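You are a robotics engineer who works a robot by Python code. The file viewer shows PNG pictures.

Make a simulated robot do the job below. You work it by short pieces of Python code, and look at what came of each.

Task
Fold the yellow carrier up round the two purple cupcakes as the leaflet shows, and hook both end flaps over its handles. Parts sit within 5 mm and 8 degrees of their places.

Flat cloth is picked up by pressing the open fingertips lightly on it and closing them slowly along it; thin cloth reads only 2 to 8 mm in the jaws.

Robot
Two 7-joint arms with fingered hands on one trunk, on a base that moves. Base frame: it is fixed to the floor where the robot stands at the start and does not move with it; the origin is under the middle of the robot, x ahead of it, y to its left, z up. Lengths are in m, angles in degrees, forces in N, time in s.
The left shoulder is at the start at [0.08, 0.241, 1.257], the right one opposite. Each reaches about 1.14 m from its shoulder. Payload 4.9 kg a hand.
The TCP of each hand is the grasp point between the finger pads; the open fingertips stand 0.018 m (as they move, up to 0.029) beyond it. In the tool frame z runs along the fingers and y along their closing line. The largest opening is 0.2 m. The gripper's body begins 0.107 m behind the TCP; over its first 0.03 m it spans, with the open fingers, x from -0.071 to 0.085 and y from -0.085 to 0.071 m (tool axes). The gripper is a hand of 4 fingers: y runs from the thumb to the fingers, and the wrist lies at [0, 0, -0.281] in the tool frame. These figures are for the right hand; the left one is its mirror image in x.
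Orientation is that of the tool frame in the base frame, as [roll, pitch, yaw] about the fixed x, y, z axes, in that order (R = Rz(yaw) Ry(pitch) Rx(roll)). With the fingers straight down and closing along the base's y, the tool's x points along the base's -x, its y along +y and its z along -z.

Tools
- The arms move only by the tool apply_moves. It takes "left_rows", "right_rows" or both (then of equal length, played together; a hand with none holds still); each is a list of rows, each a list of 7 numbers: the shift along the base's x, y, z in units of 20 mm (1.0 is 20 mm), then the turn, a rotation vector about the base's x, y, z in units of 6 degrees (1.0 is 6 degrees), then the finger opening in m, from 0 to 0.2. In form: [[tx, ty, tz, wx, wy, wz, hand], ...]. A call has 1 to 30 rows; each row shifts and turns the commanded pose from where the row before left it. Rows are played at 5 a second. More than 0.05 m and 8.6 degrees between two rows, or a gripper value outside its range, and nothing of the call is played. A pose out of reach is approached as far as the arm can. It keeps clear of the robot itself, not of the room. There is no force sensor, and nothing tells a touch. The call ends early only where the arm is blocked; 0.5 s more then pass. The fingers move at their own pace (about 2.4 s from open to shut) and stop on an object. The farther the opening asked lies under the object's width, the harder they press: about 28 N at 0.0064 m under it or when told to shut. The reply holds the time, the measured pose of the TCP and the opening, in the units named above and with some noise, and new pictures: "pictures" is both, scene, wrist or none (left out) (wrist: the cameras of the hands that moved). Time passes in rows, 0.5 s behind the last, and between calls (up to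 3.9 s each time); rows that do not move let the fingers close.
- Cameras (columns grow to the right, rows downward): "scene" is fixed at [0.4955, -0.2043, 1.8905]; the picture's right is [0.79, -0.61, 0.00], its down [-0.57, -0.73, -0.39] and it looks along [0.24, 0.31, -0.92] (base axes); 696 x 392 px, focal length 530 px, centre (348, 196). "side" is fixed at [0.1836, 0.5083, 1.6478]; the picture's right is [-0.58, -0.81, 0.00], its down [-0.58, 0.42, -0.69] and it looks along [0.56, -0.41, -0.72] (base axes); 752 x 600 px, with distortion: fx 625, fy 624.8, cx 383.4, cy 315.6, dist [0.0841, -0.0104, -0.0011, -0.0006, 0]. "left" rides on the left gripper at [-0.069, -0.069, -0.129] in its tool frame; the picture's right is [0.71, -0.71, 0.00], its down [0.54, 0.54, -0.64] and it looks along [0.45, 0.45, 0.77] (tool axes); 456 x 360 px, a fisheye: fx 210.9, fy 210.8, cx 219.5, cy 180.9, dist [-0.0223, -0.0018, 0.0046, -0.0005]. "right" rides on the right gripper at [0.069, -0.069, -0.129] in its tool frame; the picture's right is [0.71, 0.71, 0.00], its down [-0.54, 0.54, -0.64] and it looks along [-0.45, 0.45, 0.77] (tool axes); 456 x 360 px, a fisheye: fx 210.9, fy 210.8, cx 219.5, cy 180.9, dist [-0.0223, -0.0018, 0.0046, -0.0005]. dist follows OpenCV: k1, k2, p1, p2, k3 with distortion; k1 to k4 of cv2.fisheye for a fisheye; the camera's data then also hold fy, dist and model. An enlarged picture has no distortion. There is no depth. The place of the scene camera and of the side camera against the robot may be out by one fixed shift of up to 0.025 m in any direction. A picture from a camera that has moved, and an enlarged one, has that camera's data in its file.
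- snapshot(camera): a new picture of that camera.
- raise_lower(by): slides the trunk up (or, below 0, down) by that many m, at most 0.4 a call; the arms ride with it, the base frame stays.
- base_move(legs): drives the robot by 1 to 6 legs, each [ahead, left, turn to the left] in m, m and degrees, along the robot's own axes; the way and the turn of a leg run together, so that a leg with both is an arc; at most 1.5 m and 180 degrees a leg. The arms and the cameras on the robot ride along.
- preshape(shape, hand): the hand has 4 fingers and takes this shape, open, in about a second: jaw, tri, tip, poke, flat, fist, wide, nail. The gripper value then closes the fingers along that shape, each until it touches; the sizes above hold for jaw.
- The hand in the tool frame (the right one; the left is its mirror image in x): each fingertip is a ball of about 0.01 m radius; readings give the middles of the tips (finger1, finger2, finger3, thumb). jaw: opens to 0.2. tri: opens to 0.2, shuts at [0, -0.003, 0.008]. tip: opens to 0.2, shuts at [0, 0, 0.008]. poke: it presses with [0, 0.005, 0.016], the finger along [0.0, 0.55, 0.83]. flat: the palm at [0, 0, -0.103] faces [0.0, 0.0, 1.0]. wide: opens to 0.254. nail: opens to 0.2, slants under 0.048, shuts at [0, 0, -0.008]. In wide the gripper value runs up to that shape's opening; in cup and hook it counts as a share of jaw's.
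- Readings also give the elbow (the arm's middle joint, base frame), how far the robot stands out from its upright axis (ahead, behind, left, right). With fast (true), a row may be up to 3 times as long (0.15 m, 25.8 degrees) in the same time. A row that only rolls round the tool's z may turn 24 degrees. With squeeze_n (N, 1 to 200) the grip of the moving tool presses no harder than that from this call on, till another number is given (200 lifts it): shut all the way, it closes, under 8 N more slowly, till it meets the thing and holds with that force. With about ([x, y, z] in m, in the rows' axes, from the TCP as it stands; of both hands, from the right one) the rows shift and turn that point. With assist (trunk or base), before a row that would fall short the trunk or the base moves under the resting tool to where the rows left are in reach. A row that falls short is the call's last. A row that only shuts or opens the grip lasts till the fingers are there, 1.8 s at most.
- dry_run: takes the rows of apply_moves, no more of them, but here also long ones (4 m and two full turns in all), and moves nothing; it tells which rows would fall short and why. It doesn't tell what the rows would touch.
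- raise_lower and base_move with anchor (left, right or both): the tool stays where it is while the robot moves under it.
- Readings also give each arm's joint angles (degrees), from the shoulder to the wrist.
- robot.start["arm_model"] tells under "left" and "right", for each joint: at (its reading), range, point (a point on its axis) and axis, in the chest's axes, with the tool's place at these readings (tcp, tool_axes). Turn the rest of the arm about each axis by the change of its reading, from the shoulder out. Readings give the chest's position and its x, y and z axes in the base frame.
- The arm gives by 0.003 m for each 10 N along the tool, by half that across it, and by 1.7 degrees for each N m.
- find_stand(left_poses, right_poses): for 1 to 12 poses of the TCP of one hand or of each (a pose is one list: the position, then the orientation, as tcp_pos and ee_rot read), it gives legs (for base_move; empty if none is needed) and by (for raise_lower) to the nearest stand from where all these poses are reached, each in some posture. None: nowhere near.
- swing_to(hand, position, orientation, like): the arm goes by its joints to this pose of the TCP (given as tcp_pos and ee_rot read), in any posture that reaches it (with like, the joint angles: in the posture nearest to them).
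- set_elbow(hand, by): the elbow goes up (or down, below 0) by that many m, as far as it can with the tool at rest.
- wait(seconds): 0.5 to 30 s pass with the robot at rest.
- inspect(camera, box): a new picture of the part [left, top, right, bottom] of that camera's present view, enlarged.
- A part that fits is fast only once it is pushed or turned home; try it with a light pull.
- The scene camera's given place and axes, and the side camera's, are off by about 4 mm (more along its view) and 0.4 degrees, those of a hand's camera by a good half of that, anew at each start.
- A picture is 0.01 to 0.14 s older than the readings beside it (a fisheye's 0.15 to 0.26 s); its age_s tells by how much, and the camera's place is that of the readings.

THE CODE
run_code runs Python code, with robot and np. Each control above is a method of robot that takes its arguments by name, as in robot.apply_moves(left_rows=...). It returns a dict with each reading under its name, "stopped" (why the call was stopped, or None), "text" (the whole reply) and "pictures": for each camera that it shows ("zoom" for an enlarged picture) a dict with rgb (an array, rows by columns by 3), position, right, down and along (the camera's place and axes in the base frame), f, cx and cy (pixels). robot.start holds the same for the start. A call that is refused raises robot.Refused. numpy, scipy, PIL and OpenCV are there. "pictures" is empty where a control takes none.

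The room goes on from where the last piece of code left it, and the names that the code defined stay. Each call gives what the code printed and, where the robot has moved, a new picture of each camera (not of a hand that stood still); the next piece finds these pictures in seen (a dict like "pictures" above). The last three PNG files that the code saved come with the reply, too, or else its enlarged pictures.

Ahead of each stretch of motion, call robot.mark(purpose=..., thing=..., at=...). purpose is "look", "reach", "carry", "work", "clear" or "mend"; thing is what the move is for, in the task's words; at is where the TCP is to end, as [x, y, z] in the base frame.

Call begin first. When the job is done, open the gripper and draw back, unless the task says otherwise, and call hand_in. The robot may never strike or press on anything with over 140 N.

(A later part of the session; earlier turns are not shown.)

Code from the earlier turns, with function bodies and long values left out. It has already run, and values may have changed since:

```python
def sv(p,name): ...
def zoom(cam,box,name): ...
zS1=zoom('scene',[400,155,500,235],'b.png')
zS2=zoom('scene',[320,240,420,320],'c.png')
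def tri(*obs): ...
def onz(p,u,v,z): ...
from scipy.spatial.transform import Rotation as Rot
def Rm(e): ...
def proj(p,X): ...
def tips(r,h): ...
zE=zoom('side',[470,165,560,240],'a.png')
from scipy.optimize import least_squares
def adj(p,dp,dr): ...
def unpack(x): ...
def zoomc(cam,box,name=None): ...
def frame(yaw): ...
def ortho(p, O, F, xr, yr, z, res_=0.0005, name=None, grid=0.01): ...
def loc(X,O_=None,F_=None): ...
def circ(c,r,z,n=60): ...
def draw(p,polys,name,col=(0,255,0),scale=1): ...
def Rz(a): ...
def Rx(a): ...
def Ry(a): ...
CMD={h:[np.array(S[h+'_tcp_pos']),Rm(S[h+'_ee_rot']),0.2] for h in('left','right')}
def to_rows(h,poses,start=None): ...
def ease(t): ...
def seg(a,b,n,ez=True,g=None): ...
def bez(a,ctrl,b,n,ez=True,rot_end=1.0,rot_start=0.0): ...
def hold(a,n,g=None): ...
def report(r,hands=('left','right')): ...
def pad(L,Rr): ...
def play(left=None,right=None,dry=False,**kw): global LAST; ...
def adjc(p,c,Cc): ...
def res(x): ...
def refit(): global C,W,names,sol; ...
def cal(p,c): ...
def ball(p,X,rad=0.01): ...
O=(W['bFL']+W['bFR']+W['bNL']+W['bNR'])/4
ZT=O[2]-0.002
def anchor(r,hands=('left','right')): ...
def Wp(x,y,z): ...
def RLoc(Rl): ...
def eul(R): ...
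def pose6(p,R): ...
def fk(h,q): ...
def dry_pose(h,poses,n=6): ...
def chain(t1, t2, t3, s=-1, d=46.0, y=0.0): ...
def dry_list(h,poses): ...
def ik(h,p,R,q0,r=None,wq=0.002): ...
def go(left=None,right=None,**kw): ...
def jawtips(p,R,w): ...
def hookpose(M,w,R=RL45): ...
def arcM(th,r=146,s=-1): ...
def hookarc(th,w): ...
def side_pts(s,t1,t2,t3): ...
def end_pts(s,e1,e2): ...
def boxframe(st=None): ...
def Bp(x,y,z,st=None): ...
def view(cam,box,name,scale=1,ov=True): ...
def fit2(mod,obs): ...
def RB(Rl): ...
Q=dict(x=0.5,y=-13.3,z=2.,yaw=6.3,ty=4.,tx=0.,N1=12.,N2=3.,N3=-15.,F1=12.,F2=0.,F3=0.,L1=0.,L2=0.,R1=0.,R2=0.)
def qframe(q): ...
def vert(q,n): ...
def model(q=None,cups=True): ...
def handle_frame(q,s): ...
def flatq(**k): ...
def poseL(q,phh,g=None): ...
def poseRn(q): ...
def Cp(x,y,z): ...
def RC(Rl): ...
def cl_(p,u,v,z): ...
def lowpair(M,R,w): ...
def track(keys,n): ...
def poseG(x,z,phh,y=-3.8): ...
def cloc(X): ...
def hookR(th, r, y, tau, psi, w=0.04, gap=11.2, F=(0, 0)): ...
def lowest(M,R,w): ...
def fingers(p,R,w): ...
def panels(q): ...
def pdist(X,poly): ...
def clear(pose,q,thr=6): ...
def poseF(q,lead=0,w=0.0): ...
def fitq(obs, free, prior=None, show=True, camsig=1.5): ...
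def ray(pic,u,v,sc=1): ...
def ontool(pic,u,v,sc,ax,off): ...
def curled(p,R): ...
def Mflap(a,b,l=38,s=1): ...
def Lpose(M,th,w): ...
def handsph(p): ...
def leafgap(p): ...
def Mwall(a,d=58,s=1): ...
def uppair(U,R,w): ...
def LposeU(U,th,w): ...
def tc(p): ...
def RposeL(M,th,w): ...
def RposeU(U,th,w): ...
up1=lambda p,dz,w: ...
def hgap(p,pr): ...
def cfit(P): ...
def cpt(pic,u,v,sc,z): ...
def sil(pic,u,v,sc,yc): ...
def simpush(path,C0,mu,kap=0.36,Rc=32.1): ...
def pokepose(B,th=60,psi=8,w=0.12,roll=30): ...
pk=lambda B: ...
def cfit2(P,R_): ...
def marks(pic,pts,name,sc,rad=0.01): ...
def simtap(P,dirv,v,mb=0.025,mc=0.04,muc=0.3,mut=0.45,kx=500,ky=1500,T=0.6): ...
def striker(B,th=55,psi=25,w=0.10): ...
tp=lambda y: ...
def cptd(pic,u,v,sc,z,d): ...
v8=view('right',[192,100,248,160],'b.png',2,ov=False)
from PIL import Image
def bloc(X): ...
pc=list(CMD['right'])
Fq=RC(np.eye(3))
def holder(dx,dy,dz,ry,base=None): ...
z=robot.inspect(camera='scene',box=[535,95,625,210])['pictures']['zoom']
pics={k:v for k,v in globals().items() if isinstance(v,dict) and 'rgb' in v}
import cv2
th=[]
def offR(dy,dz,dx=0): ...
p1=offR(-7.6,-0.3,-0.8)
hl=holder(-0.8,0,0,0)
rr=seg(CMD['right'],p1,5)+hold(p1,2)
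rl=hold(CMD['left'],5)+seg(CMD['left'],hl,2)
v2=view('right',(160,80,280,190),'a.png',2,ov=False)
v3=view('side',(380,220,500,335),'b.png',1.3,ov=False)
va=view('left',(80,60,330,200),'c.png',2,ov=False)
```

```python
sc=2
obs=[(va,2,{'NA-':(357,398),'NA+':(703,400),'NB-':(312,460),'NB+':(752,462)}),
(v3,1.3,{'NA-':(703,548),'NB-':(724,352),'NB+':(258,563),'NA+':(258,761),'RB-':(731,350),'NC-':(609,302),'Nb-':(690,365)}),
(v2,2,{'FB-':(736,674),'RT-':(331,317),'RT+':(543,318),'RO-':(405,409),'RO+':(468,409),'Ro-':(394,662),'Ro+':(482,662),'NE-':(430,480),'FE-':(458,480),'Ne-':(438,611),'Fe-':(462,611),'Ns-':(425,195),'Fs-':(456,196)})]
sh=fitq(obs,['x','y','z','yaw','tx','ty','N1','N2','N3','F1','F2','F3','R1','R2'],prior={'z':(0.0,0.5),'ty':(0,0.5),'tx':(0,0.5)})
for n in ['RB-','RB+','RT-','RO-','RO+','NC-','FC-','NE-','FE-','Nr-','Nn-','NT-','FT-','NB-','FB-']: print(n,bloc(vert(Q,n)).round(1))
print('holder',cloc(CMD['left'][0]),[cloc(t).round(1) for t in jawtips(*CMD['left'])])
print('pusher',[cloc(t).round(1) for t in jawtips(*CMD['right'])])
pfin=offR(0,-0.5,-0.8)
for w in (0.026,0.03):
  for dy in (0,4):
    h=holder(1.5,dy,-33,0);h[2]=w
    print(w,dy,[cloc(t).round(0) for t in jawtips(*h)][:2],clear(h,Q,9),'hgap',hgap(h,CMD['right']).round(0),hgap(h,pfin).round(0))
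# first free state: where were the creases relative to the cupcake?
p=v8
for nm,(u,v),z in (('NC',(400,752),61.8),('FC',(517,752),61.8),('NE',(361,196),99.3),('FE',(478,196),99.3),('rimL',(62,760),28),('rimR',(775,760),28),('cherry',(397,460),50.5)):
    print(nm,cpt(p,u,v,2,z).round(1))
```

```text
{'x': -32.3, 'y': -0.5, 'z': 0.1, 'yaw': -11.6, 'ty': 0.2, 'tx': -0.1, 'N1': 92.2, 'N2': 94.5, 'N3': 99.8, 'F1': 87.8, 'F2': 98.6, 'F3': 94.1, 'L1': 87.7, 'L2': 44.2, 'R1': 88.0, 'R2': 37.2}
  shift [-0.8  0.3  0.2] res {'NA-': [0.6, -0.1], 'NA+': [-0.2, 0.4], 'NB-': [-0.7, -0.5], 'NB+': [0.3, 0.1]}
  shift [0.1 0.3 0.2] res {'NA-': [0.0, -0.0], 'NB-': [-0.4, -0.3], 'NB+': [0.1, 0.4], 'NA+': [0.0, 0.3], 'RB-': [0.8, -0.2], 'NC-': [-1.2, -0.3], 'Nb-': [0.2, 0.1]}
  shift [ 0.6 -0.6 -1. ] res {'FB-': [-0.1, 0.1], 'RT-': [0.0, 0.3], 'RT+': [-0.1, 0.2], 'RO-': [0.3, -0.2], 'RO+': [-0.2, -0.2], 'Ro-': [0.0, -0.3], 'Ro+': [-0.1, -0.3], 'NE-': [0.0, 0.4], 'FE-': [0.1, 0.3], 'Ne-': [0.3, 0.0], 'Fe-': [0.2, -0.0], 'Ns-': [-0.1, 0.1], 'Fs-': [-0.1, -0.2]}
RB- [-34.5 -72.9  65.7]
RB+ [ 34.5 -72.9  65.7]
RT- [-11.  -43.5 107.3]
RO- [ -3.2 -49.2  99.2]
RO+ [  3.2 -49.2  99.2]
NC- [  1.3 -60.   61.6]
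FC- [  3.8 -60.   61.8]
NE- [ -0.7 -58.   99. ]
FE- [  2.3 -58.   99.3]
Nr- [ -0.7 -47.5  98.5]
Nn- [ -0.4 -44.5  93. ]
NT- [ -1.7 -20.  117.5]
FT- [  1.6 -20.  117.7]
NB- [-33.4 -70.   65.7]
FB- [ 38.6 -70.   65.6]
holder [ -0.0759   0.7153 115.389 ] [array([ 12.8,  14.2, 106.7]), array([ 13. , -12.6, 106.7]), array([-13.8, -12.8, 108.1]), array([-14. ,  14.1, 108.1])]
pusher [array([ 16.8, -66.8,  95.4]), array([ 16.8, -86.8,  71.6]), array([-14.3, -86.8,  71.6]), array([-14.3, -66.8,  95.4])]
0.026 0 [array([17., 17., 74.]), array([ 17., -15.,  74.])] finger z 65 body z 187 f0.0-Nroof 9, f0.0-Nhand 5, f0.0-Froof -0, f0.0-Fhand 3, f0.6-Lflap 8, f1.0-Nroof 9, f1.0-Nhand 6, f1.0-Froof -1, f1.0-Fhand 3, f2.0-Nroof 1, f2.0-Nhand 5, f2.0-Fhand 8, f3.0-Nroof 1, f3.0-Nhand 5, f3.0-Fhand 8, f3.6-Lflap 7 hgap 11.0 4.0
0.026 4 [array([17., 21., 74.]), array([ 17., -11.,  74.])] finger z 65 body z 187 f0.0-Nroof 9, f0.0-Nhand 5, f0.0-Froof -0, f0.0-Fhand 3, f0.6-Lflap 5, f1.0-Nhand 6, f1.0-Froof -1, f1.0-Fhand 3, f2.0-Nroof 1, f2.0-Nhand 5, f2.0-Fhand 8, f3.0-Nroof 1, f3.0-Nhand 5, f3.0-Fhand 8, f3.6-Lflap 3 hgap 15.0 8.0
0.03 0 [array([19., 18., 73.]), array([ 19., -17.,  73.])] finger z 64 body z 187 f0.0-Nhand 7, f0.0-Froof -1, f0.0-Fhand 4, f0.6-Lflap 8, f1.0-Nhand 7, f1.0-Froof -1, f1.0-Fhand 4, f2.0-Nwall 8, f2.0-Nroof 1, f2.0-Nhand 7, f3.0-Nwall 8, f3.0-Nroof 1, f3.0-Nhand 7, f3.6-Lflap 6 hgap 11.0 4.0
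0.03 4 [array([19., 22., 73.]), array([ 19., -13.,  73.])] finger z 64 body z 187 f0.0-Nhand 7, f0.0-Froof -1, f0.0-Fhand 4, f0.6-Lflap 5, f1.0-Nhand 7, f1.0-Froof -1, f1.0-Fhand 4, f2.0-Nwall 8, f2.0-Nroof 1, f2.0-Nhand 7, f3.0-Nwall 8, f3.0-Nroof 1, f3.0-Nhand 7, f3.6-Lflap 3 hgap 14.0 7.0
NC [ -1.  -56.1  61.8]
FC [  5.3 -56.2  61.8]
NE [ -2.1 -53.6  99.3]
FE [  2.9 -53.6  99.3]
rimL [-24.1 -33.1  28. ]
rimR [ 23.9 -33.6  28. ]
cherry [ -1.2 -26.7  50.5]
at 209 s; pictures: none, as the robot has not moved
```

```python
Fq=RC(np.eye(3));ey=Fq[:,1]
h=holder(1.3,2.5,-24.5,-1.5);h[2]=0.028
c0=[CMD['left'][0],CMD['left'][1],0.028]
rl=hold(c0,1)+seg(c0,h,6)
print(hgap(h,CMD['right']),clear(h,Q,6))
robot.mark(purpose='mend',thing='roofs of the yellow carrier (steady the box without pinching the handles)',at=[float(v) for v in h[0]])
r=go(left=rl)
v2=view('right',(160,80,280,190),'a.png',2,ov=False)
v3=view('side',(380,220,500,335),'b.png',1.3,ov=False)
va=view('left',(80,40,330,200),'c.png',2,ov=False)
```

```text
15.684215931594359 finger z 73 body z 198 f0.0-Fhand 3, f1.0-Fhand 4, f2.0-Nhand 6, f3.0-Nhand 6, f3.5-Lflap 6
t 210.9 stopped None
left [ 0.7663 -0.0204  0.9503] [-178.6, 1.3, 42.1] err mm [-0.7 -0.4 -1.7] deg [0.  0.4 0.1] w 0.0262 jaw
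   tips [[-0.0242, -0.0004, 0.0084], [0.0, 0.0241, 0.0081], [0.0244, -0.0004, 0.009], [-0.0003, -0.023, 0.0082]] q [22.7, 82.5, -86.0, 101.3, 85.0, -95.7, 30.2]
at 211 s; pictures: scene, left, side, a.png, b.png, c.png
```

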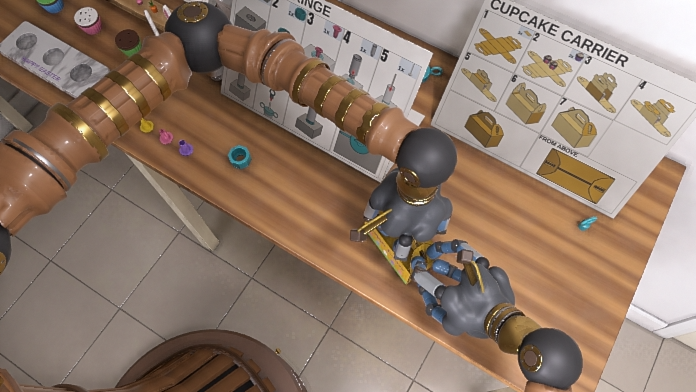

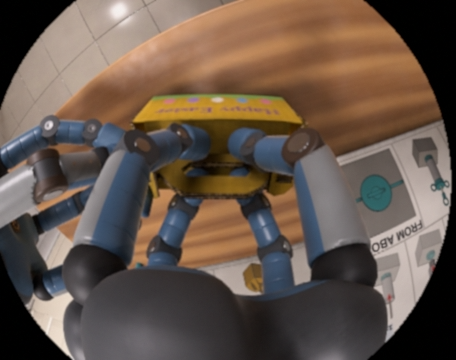

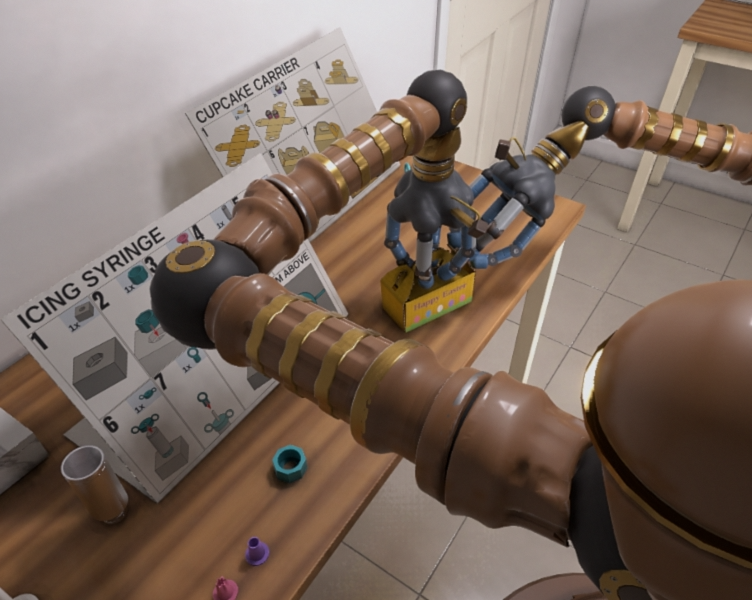

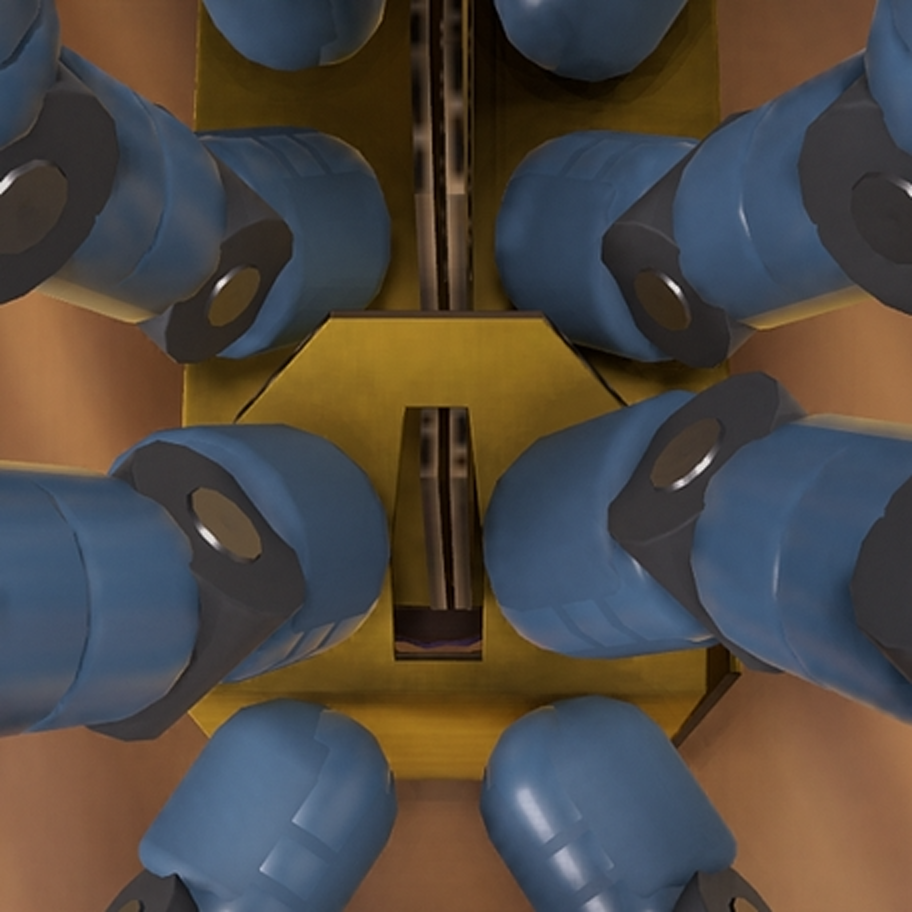

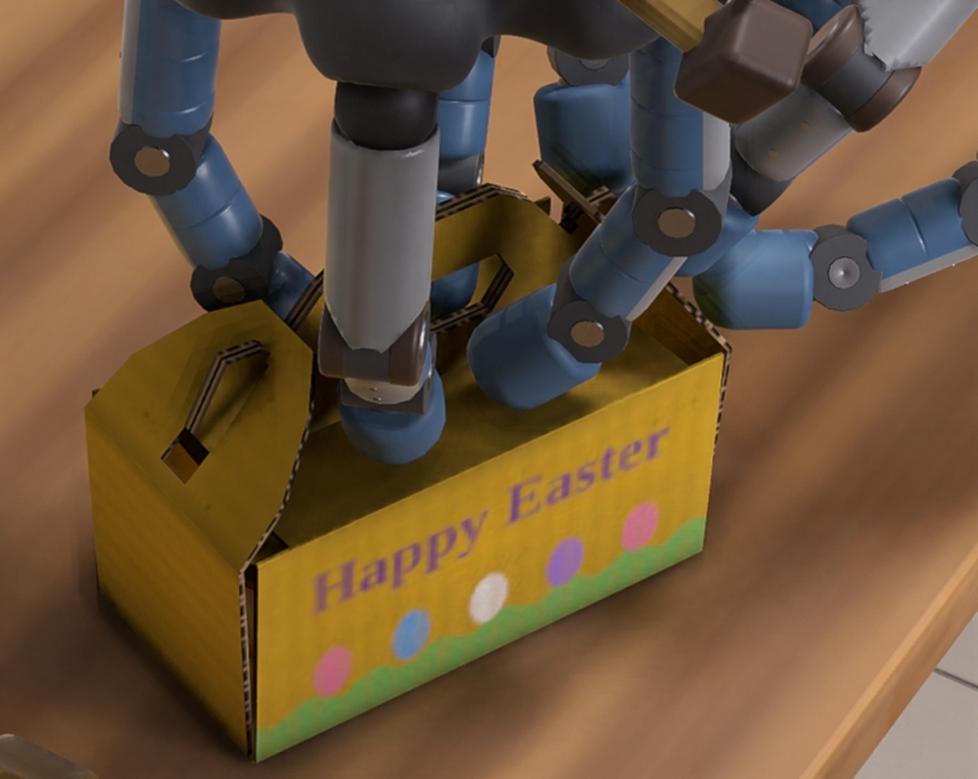

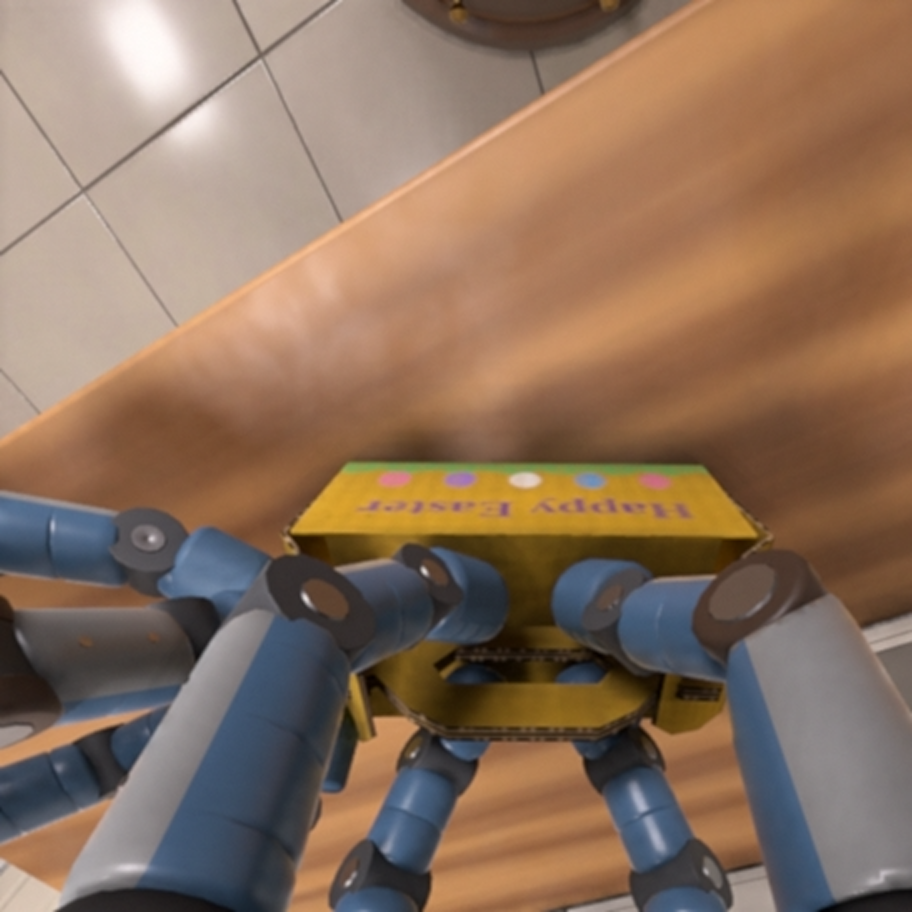

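```python
v5=view('side',(438,236,468,266),'a.png',1.3,ov=False)
v6=view('left',(165,150,205,195),'b.png',1.6,ov=False)
v7=view('side',(385,258,420,298),'c.png',1.3,ov=False)
```

```text
at 211 s; pictures: a.png, b.png, c.png
```

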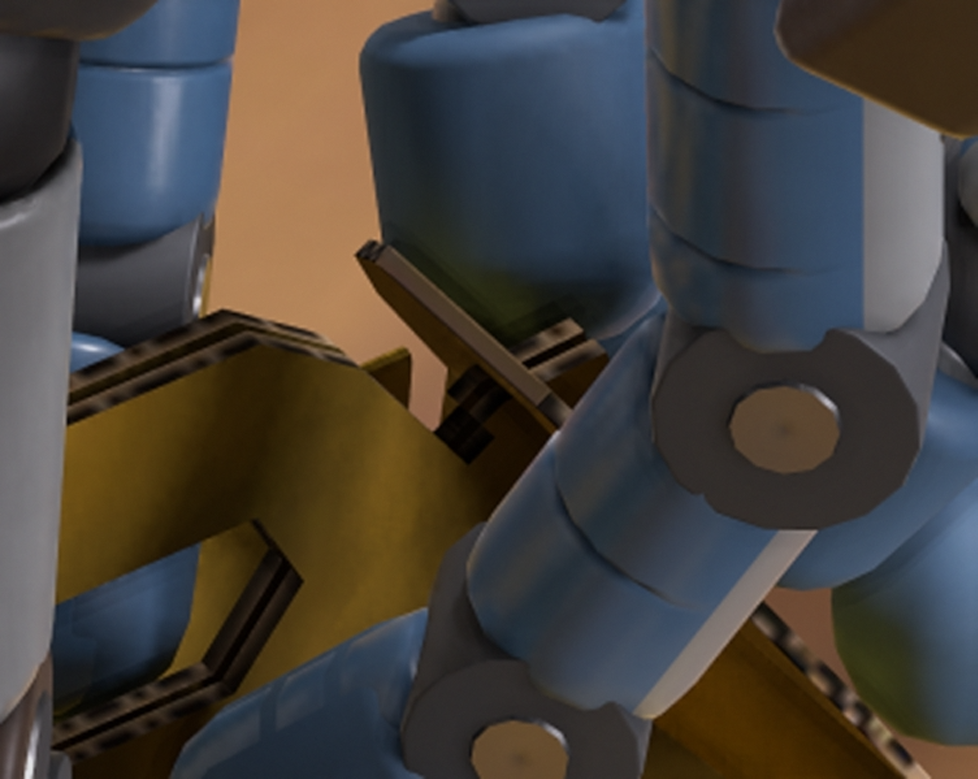

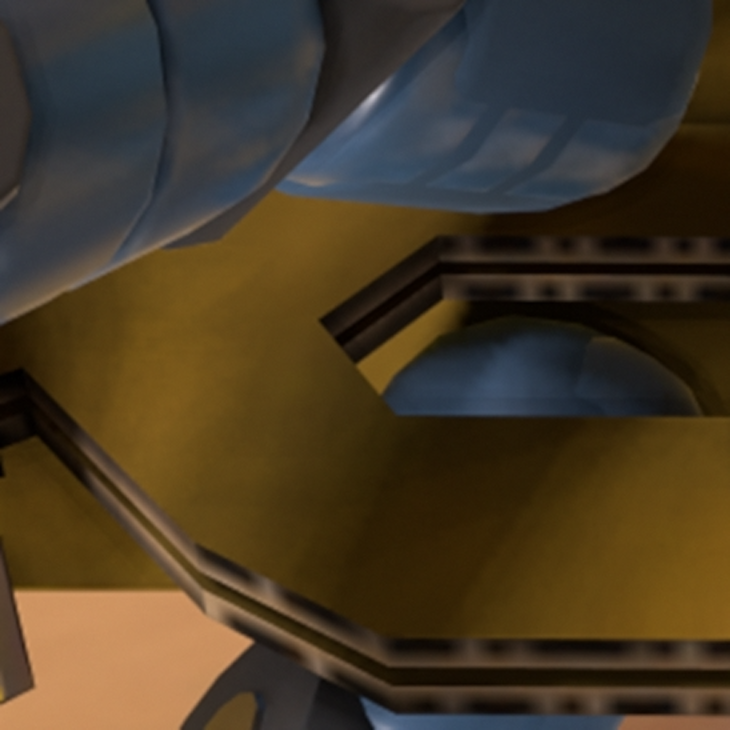

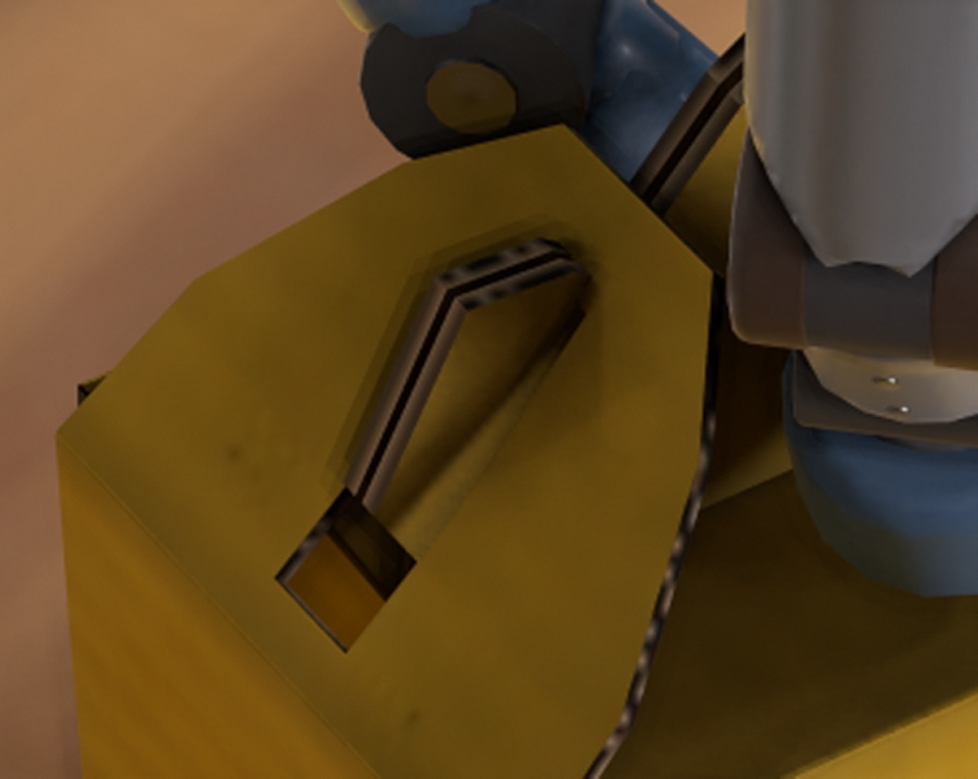

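```python
h1=holder(0,0,-5.7,-1.5);h1[2]=0.028
h2=holder(-1.5,0,0,0,base=h1);h2[2]=0.032
p1=offR(-10.3,1.0,-0.8)
rl=seg(CMD['left'],h1,4)+hold(h1,1)+seg(h1,h2,3)
rr=hold(CMD['right'],2)+seg(CMD['right'],p1,3)+hold(p1,3)
r=go(left=rl,right=rr)
v2=view('right',(160,80,280,190),'a.png',2,ov=False)
v3=view('side',(380,220,500,335),'b.png',1.3,ov=False)
va=view('left',(80,40,330,200),'c.png',2,ov=False)
```

```text
t 213.2 stopped None
left [ 0.7657 -0.0205  0.9448] [-179.7, 0.0, 42.1] err mm [ 0.4 -0.6 -1.5] deg [0.2 0.2 0.1] w 0.0334 jaw
   tips [[-0.0221, 0.0003, 0.0064], [0.0, 0.022, 0.0059], [0.0222, 0.0007, 0.0055], [0.0001, -0.0243, 0.0067]] q [22.9, 82.3, -86.5, 102.7, 83.2, -95.2, 31.3]
right [ 0.7603 -0.1082  0.9534] [-139.5, -32.9, 29.3] err mm [-1.8  0.5  2.4] deg [0.3 0.1 0.2] w 0.0242 jaw
   tips [[0.0222, 0.0002, 0.0084], [0.0007, 0.0216, 0.0085], [-0.0227, 0.0, 0.0083], [-0.0006, -0.0224, 0.0086]] q [64.4, 63.9, -86.7, 113.3, 100.6, -64.9, 89.9]
at 213 s; pictures: scene, left, side, a.png, b.png, c.png
```

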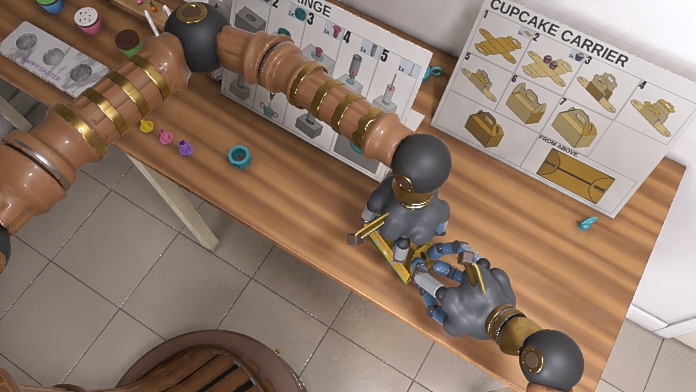

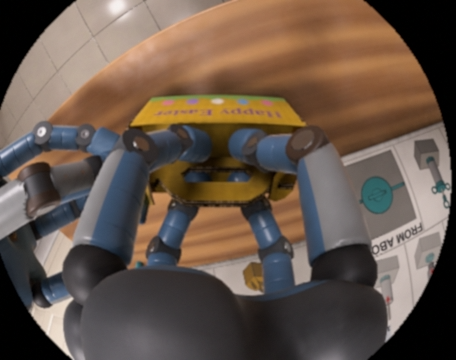

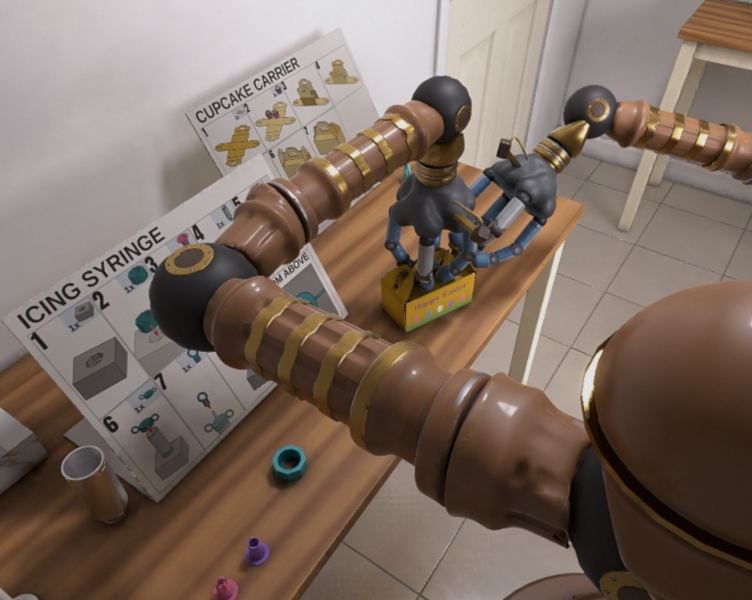

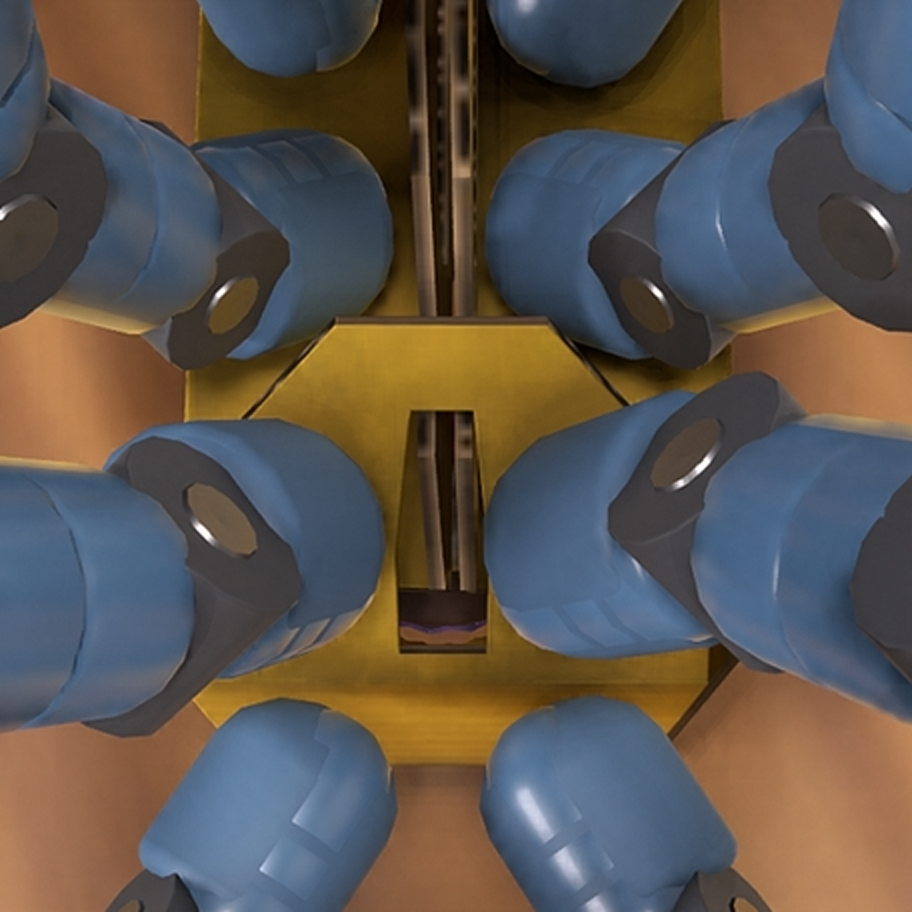

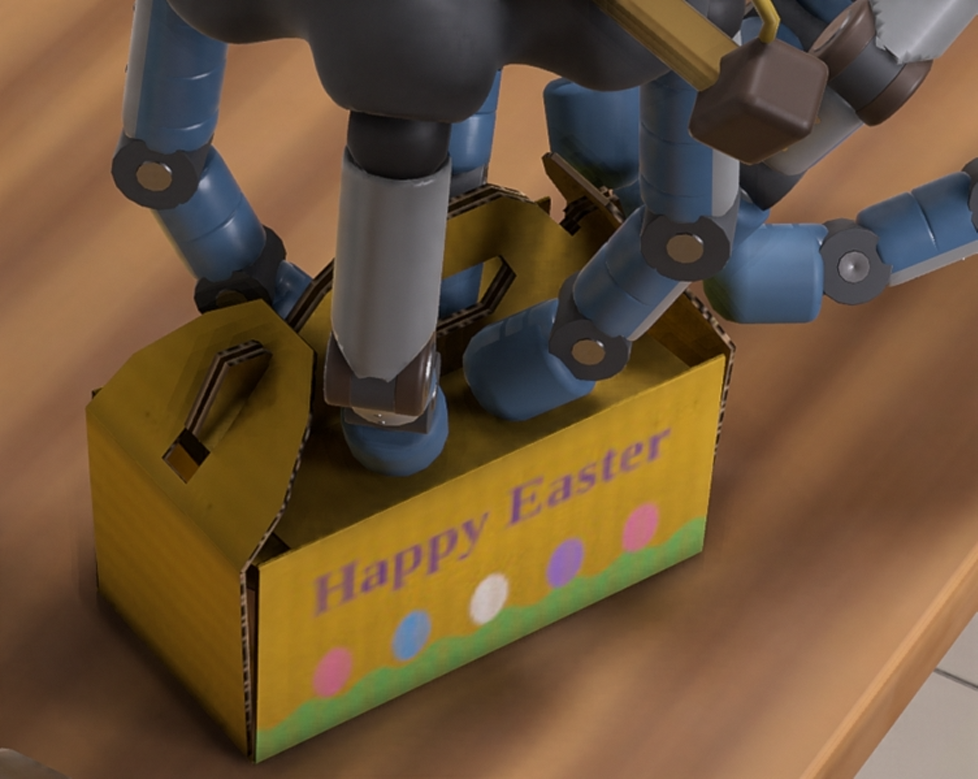

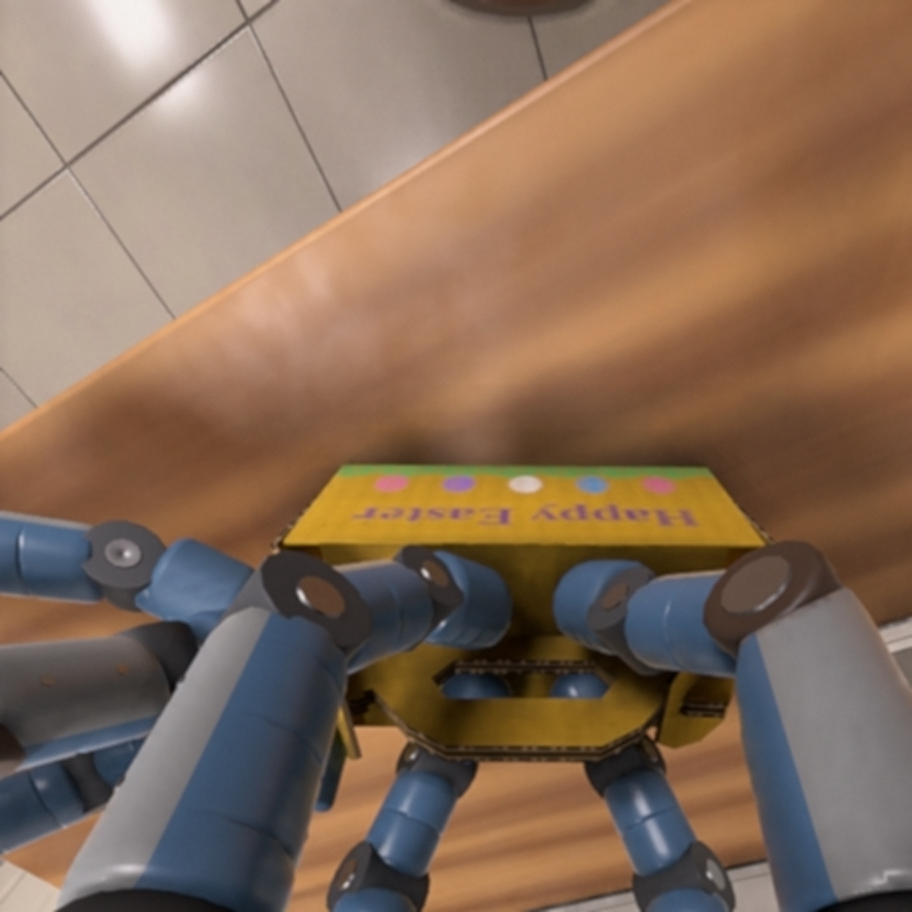

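```python
def crop(p,box,name,k):
    im=p['rgb'][box[1]:box[3],box[0]:box[2]];Image.fromarray(cv2.resize(im,None,fx=k,fy=k,interpolation=cv2.INTER_CUBIC)).save(name)
Image.fromarray(cv2.resize(zS1['rgb'],None,fx=1.8,fy=1.8,interpolation=cv2.INTER_CUBIC)).save('a.png')
Image.fromarray(cv2.resize(zS2['rgb'],None,fx=1.8,fy=1.8,interpolation=cv2.INTER_CUBIC)).save('b.png')
v5=view('side',(444,240,462,258),'c.png',1.3,ov=False)
```

```text
at 213 s; pictures: a.png, b.png, c.png
```

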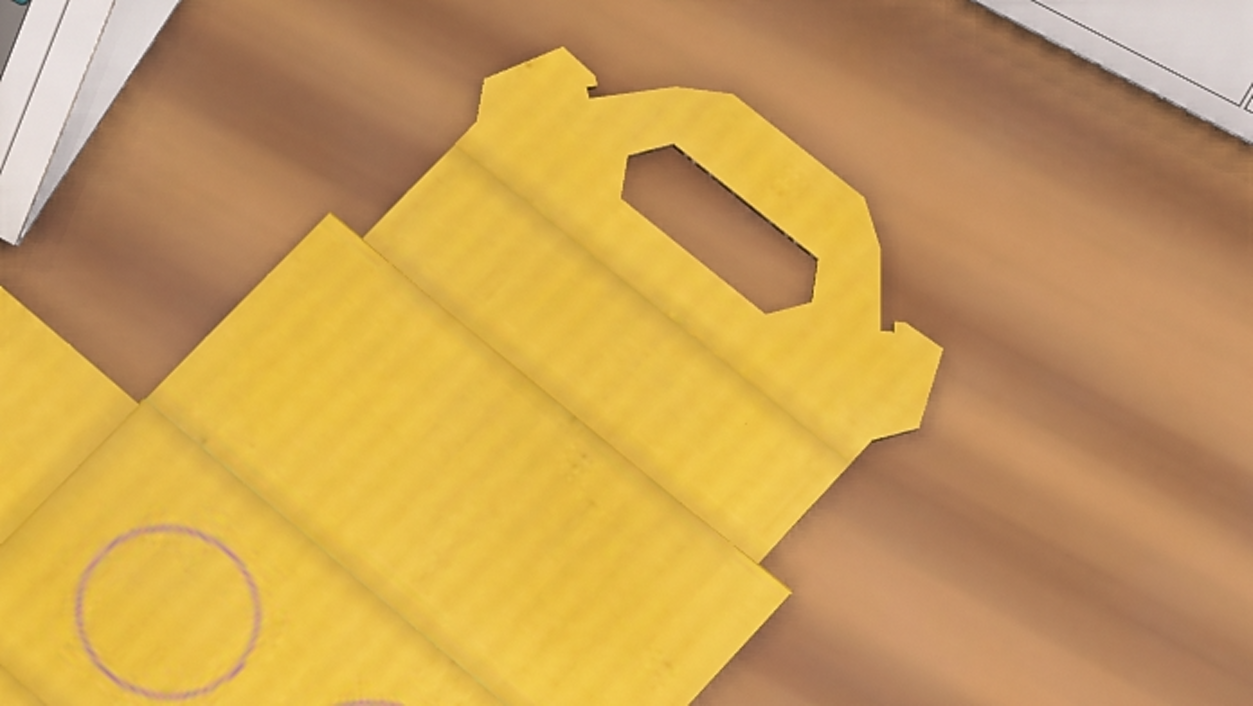

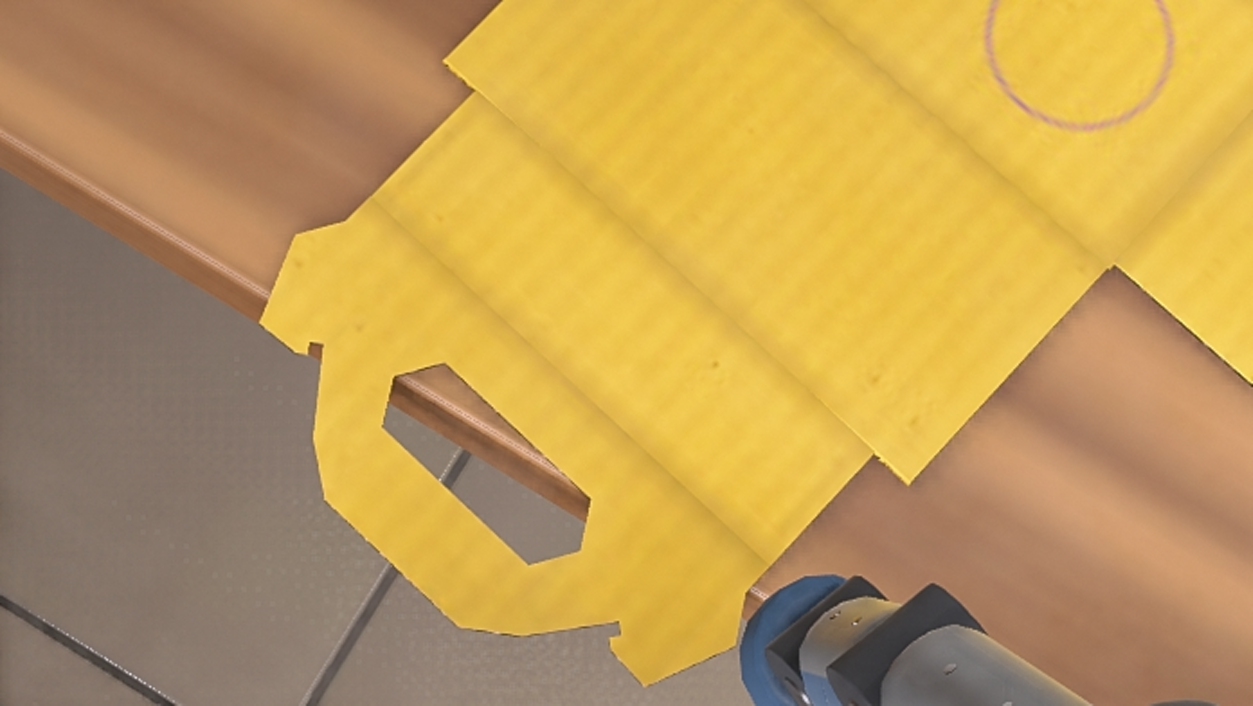

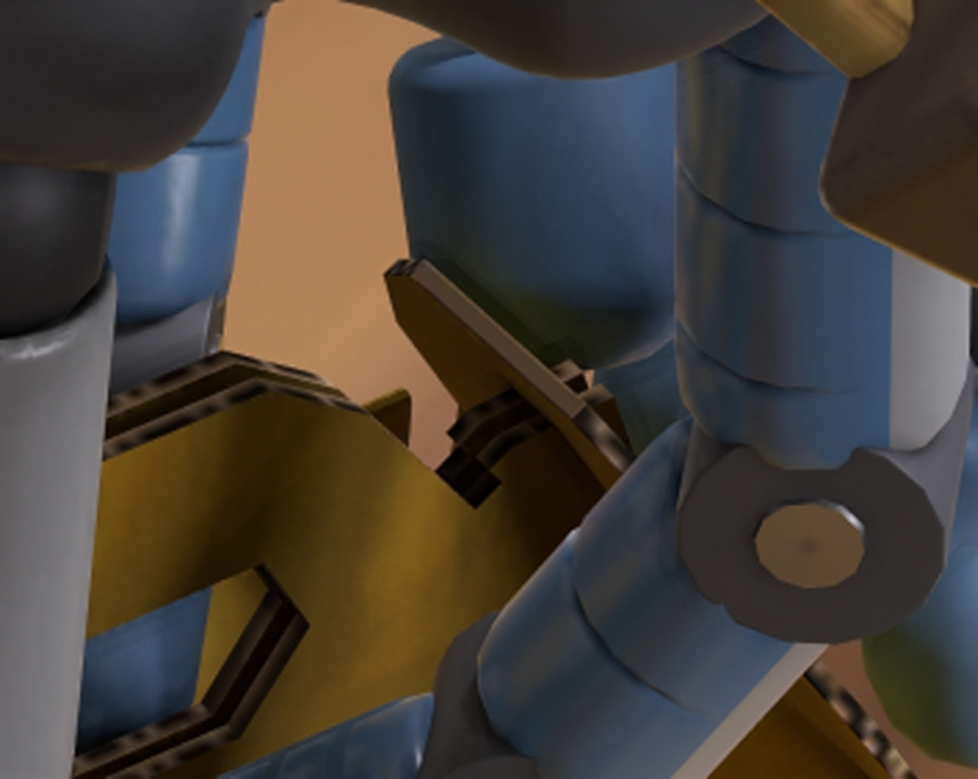

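```python
# plane coordinates from the flat blank: homography on known vertices
def hom(px,mm): return cv2.findHomography(np.array(px,float),np.array(mm,float))[0]
def ap(H,p): q=H@np.array([p[0],p[1],1.]);return (q[:2]/q[2]).round(1)
for nm,pic,box in (('a.png',zS1,(470,150,540,215)),('b.png',zS2,(320,325,390,390))):
    crop(pic,box,nm,12)
v7=view('side',(378,258,425,335),'c.png',1.5,ov=False)
print({k:zS1[k] for k in zS1 if k!='rgb'},ZT,O)
```

```text
{'position': array([ 0.4955, -0.2043,  1.8905]), 'right': array([ 0.7891, -0.6142,  0.    ]), 'down': array([-0.5651, -0.7261, -0.3917]), 'along': array([ 0.2406,  0.3091, -0.9201]), 'f': 2597.7, 'cx': -151.8, 'cy': 200.9, 'age_s': 0.112} 0.8590692399245199 [ 0.7977 -0.018   0.8611]
at 213 s; pictures: a.png, b.png, c.png
```

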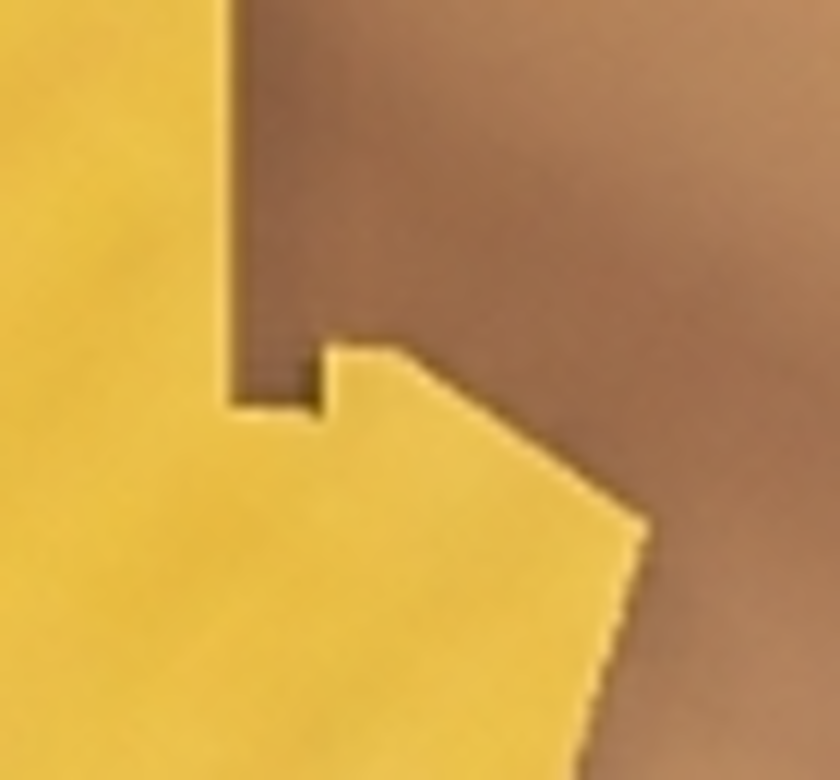

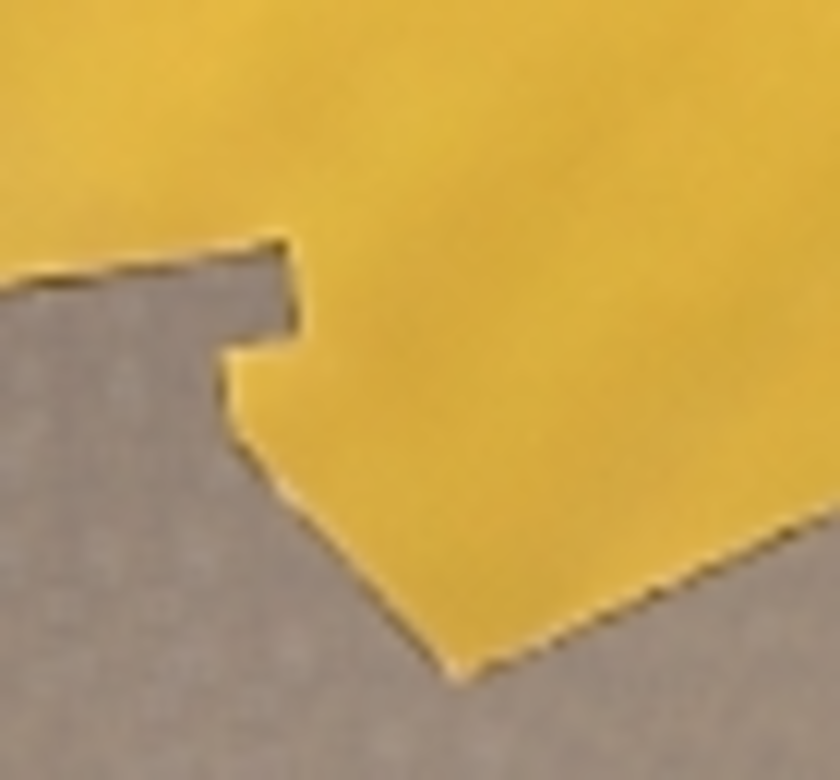

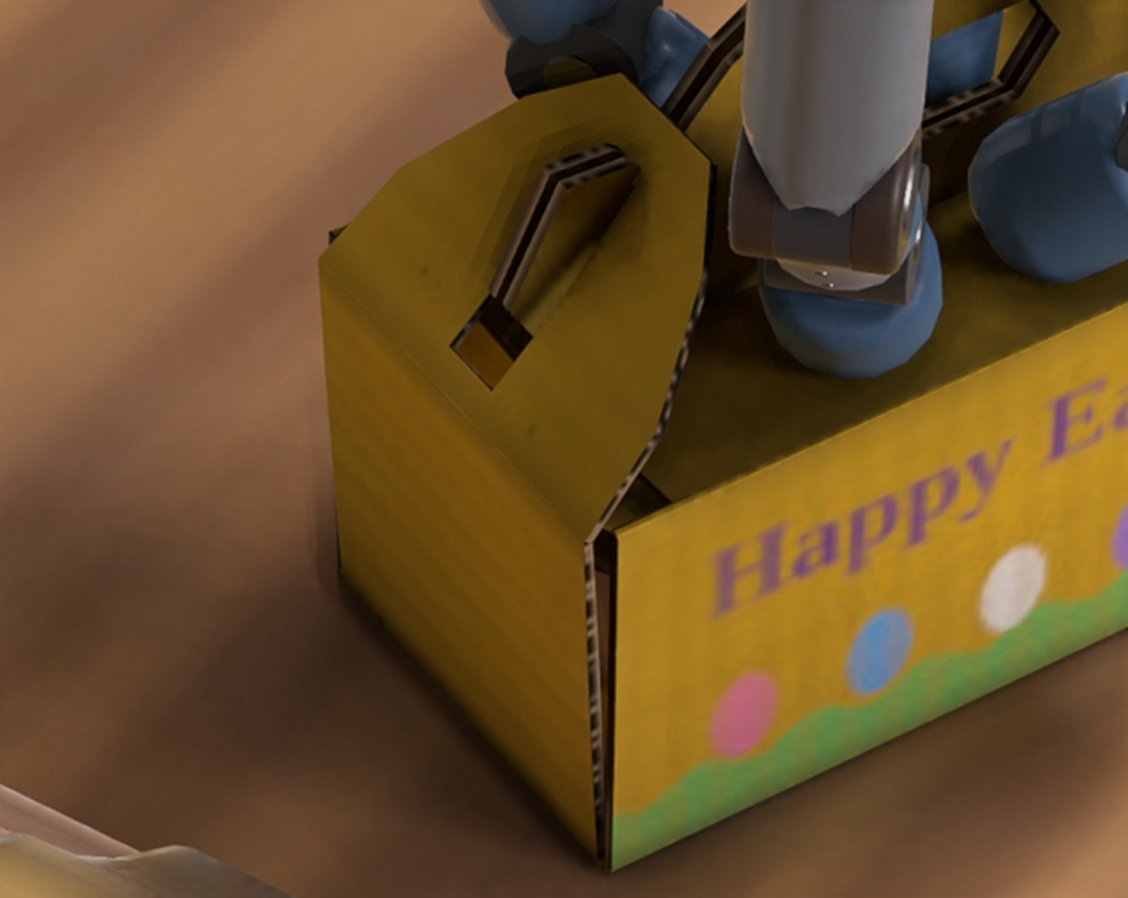

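```python
def onplane(pic,u,v,z=O[2]): return onz(pic,u,v,z)
def earshape(pic,box,C1,C2,pts,big):
    A=np.array(onplane(pic,C1[0]/1.8,C1[1]/1.8));B=np.array(onplane(pic,C2[0]/1.8,C2[1]/1.8));m=(A+B)/2;ey_=(B-A)/np.linalg.norm(B-A);ex_=np.cross(ey_,[0,0,1.])
    print('crease len',np.linalg.norm(B-A)*1000)
    for k,(u,v) in pts.items():
        X=np.array(onplane(pic,box[0]+(u+0.5)/12-0.5,box[1]+(v+0.5)/12-0.5))-m;print('  ',k,round(abs(X@ey_)*1000,1),round(abs(X@ex_)*1000,1))
    for k,(u,v) in big.items():
        X=np.array(onplane(pic,u/1.8,v/1.8))-m;print('  ',k,round(abs(X@ey_)*1000,1),round(abs(X@ex_)*1000,1))
earshape(zS1,(470,150),(457,143),(852,463),{'n':(231,408),'p':(324,413),'barb':(326,343),'r':(398,348),'E':(650,522)},{'s':(880,248),'T':(864,197),'e':(919,428),'E2':(563,47),'e2':(484,79),'n2':(590,98),'s2':(676,87)})
earshape(zS2,(320,325),(372,195),(768,564),{'n':(288,238),'p':(300,333),'barb':(221,348),'r':(229,425),'E':(458,682)},{'s':(522,636),'T':(460,628),'e':(735,646),'E2':(260,322),'e2':(296,235),'n2':(323,345),'s2':(314,438)})
# left end from the side picture (outer-face corners): solve wall and flap angles with the box pose
Qs=dict(Q)
def leftpt(q,l,xh,off):
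    a=np.radians(q['L1']);b=a+np.radians(q['L2']);B=np.array([0,70.5+66.5*np.cos(a),-0.8+66.5*np.sin(a)])
    u=np.array([0,np.cos(b),np.sin(b)]);n=np.array([0,np.sin(b),-np.cos(b)]);o,f=qframe(q)
    return o+f@(B+l*u+off*n+np.array([xh,0,0]))/1000
def f(x):
    q=dict(Q);q['L1'],q['L2']=x[:2];d=np.r_[x[2:4],0]/1000;r=[]
    for (l,xh),uv in (((51,11),(620,73)),((51,-11),(712,164)),((6,5.5),(450,346)),((6,-5.5),(491,389)),((0,34.5),(319,261)),((0,-34.5),(586,543)),((19,32.5),(400,169)),((39,22.3),(520,97))):
        r+=list(proj(v7,leftpt(q,l,xh,0.8)+d)[0]-np.array(uv)/1.5)
    o,f_=qframe(q)
    for p,uv in (((-36.8,70,-0.8),(611,871)),((-34.2,70,66.2),(619,533))):
        r+=list(2*(proj(v7,o+f_@np.array(p)/1000+d)[0]-np.array(uv)/1.5))
    return np.array(r)
s=least_squares(f,[87.7,44,0,0],loss='soft_l1');print(s.x.round(2),s.fun.round(1))
q=dict(Q);q['L1'],q['L2']=s.x[:2]
print('slot end',bloc(leftpt(q,41,0,0)).round(1),'tip',bloc(leftpt(q,51,0,0)).round(1),'crease',bloc(leftpt(q,0,0,0)).round(1))
```

```text
crease len 122.11037718736225
   n 44.6 31.7
   p 47.2 33.8
   barb 45.5 36.0
   r 47.5 37.7
   E 58.3 38.5
   s 31.2 48.9
   T 20.0 57.0
   e 67.0 18.1
   E2 59.0 38.1
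   e2 67.5 17.9
   n2 45.3 31.8
   s2 31.9 48.7
crease len 121.27955612362796
   n 45.2 31.8
   p 47.6 33.8
   barb 46.0 35.9
   r 47.9 37.6
   E 59.0 38.5
   s 32.3 48.9
   T 21.3 57.0
   e 67.5 18.3
   E2 58.3 38.6
   e2 66.6 18.6
   n2 44.4 32.6
   s2 31.2 49.0
[86.03 49.26 -0.03  0.09] [ 0.8 -0.4 -0.6 -2.4 -0.2  0.3  1.3  1.8 -3.8  1.3 -1.8  2.9  0.2 -1.7  3.1 -1.1  6.8  2.4 -3.7 -4.2]
slot end [ 0.  46.  94.4] tip [ -0.   38.9 101.4] crease [-0.  75.1 65.5]
at 213 s; pictures: none, as the robot has not moved
```

```python
Q['L1'],Q['L2']=86.0,49.3
b=CMD['left'];T=jawtips(*b);far=T[np.argsort([cloc(t)[0] for t in T])[2:]].mean(0)
Rr=Rot.from_rotvec(np.radians(7)*ey).as_matrix()
h3=[far+Rr@(b[0]-far)+Fq@np.array([0.8,0,-0.8])/1000,Rr@b[1],0.032]
print([cloc(t).round(1) for t in jawtips(*h3)],clear(h3,Q,6),hgap(h3,CMD['right']),hgap(h3,offR(-2,-1)))
robot.mark(purpose='mend',thing='roofs of the yellow carrier (steady it by the far roof only)',at=[float(v) for v in h3[0]])
r=go(left=seg(b,h3,5))
v2=view('right',(160,80,280,190),'a.png',2,ov=False)
v3=view('side',(380,220,500,335),'b.png',1.3,ov=False)
```

```text
[array([18.4, 21.7, 76.4]), array([ 18.6, -15. ,  76.4]), array([-17.9, -15.3,  80.8]), array([-18.1,  21.5,  80.9])] finger z 67 body z 184 f0.0-Froof 2, f0.0-Fhand 4, f1.0-Froof 2, f1.0-Fhand 4, f2.0-Nroof 6, f3.5-Lflap 5 15.969404246843185 9.246187619817228
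t 214.5 stopped None
left [ 0.7686 -0.0212  0.9473] [-175.3, 4.8, 42.4] err mm [ 1.4 -1.2 -0.4] deg [-0.2 -0.3  0.2] w 0.0331 jaw
   tips [[-0.0262, -0.0004, 0.0077], [0.0001, 0.025, 0.0084], [0.0246, -0.0004, 0.0085], [-0.0004, -0.0268, 0.0086]] q [21.4, 81.6, -85.1, 96.8, 88.4, -97.7, 27.6]
at 215 s; pictures: scene, left, side, a.png, b.png
```

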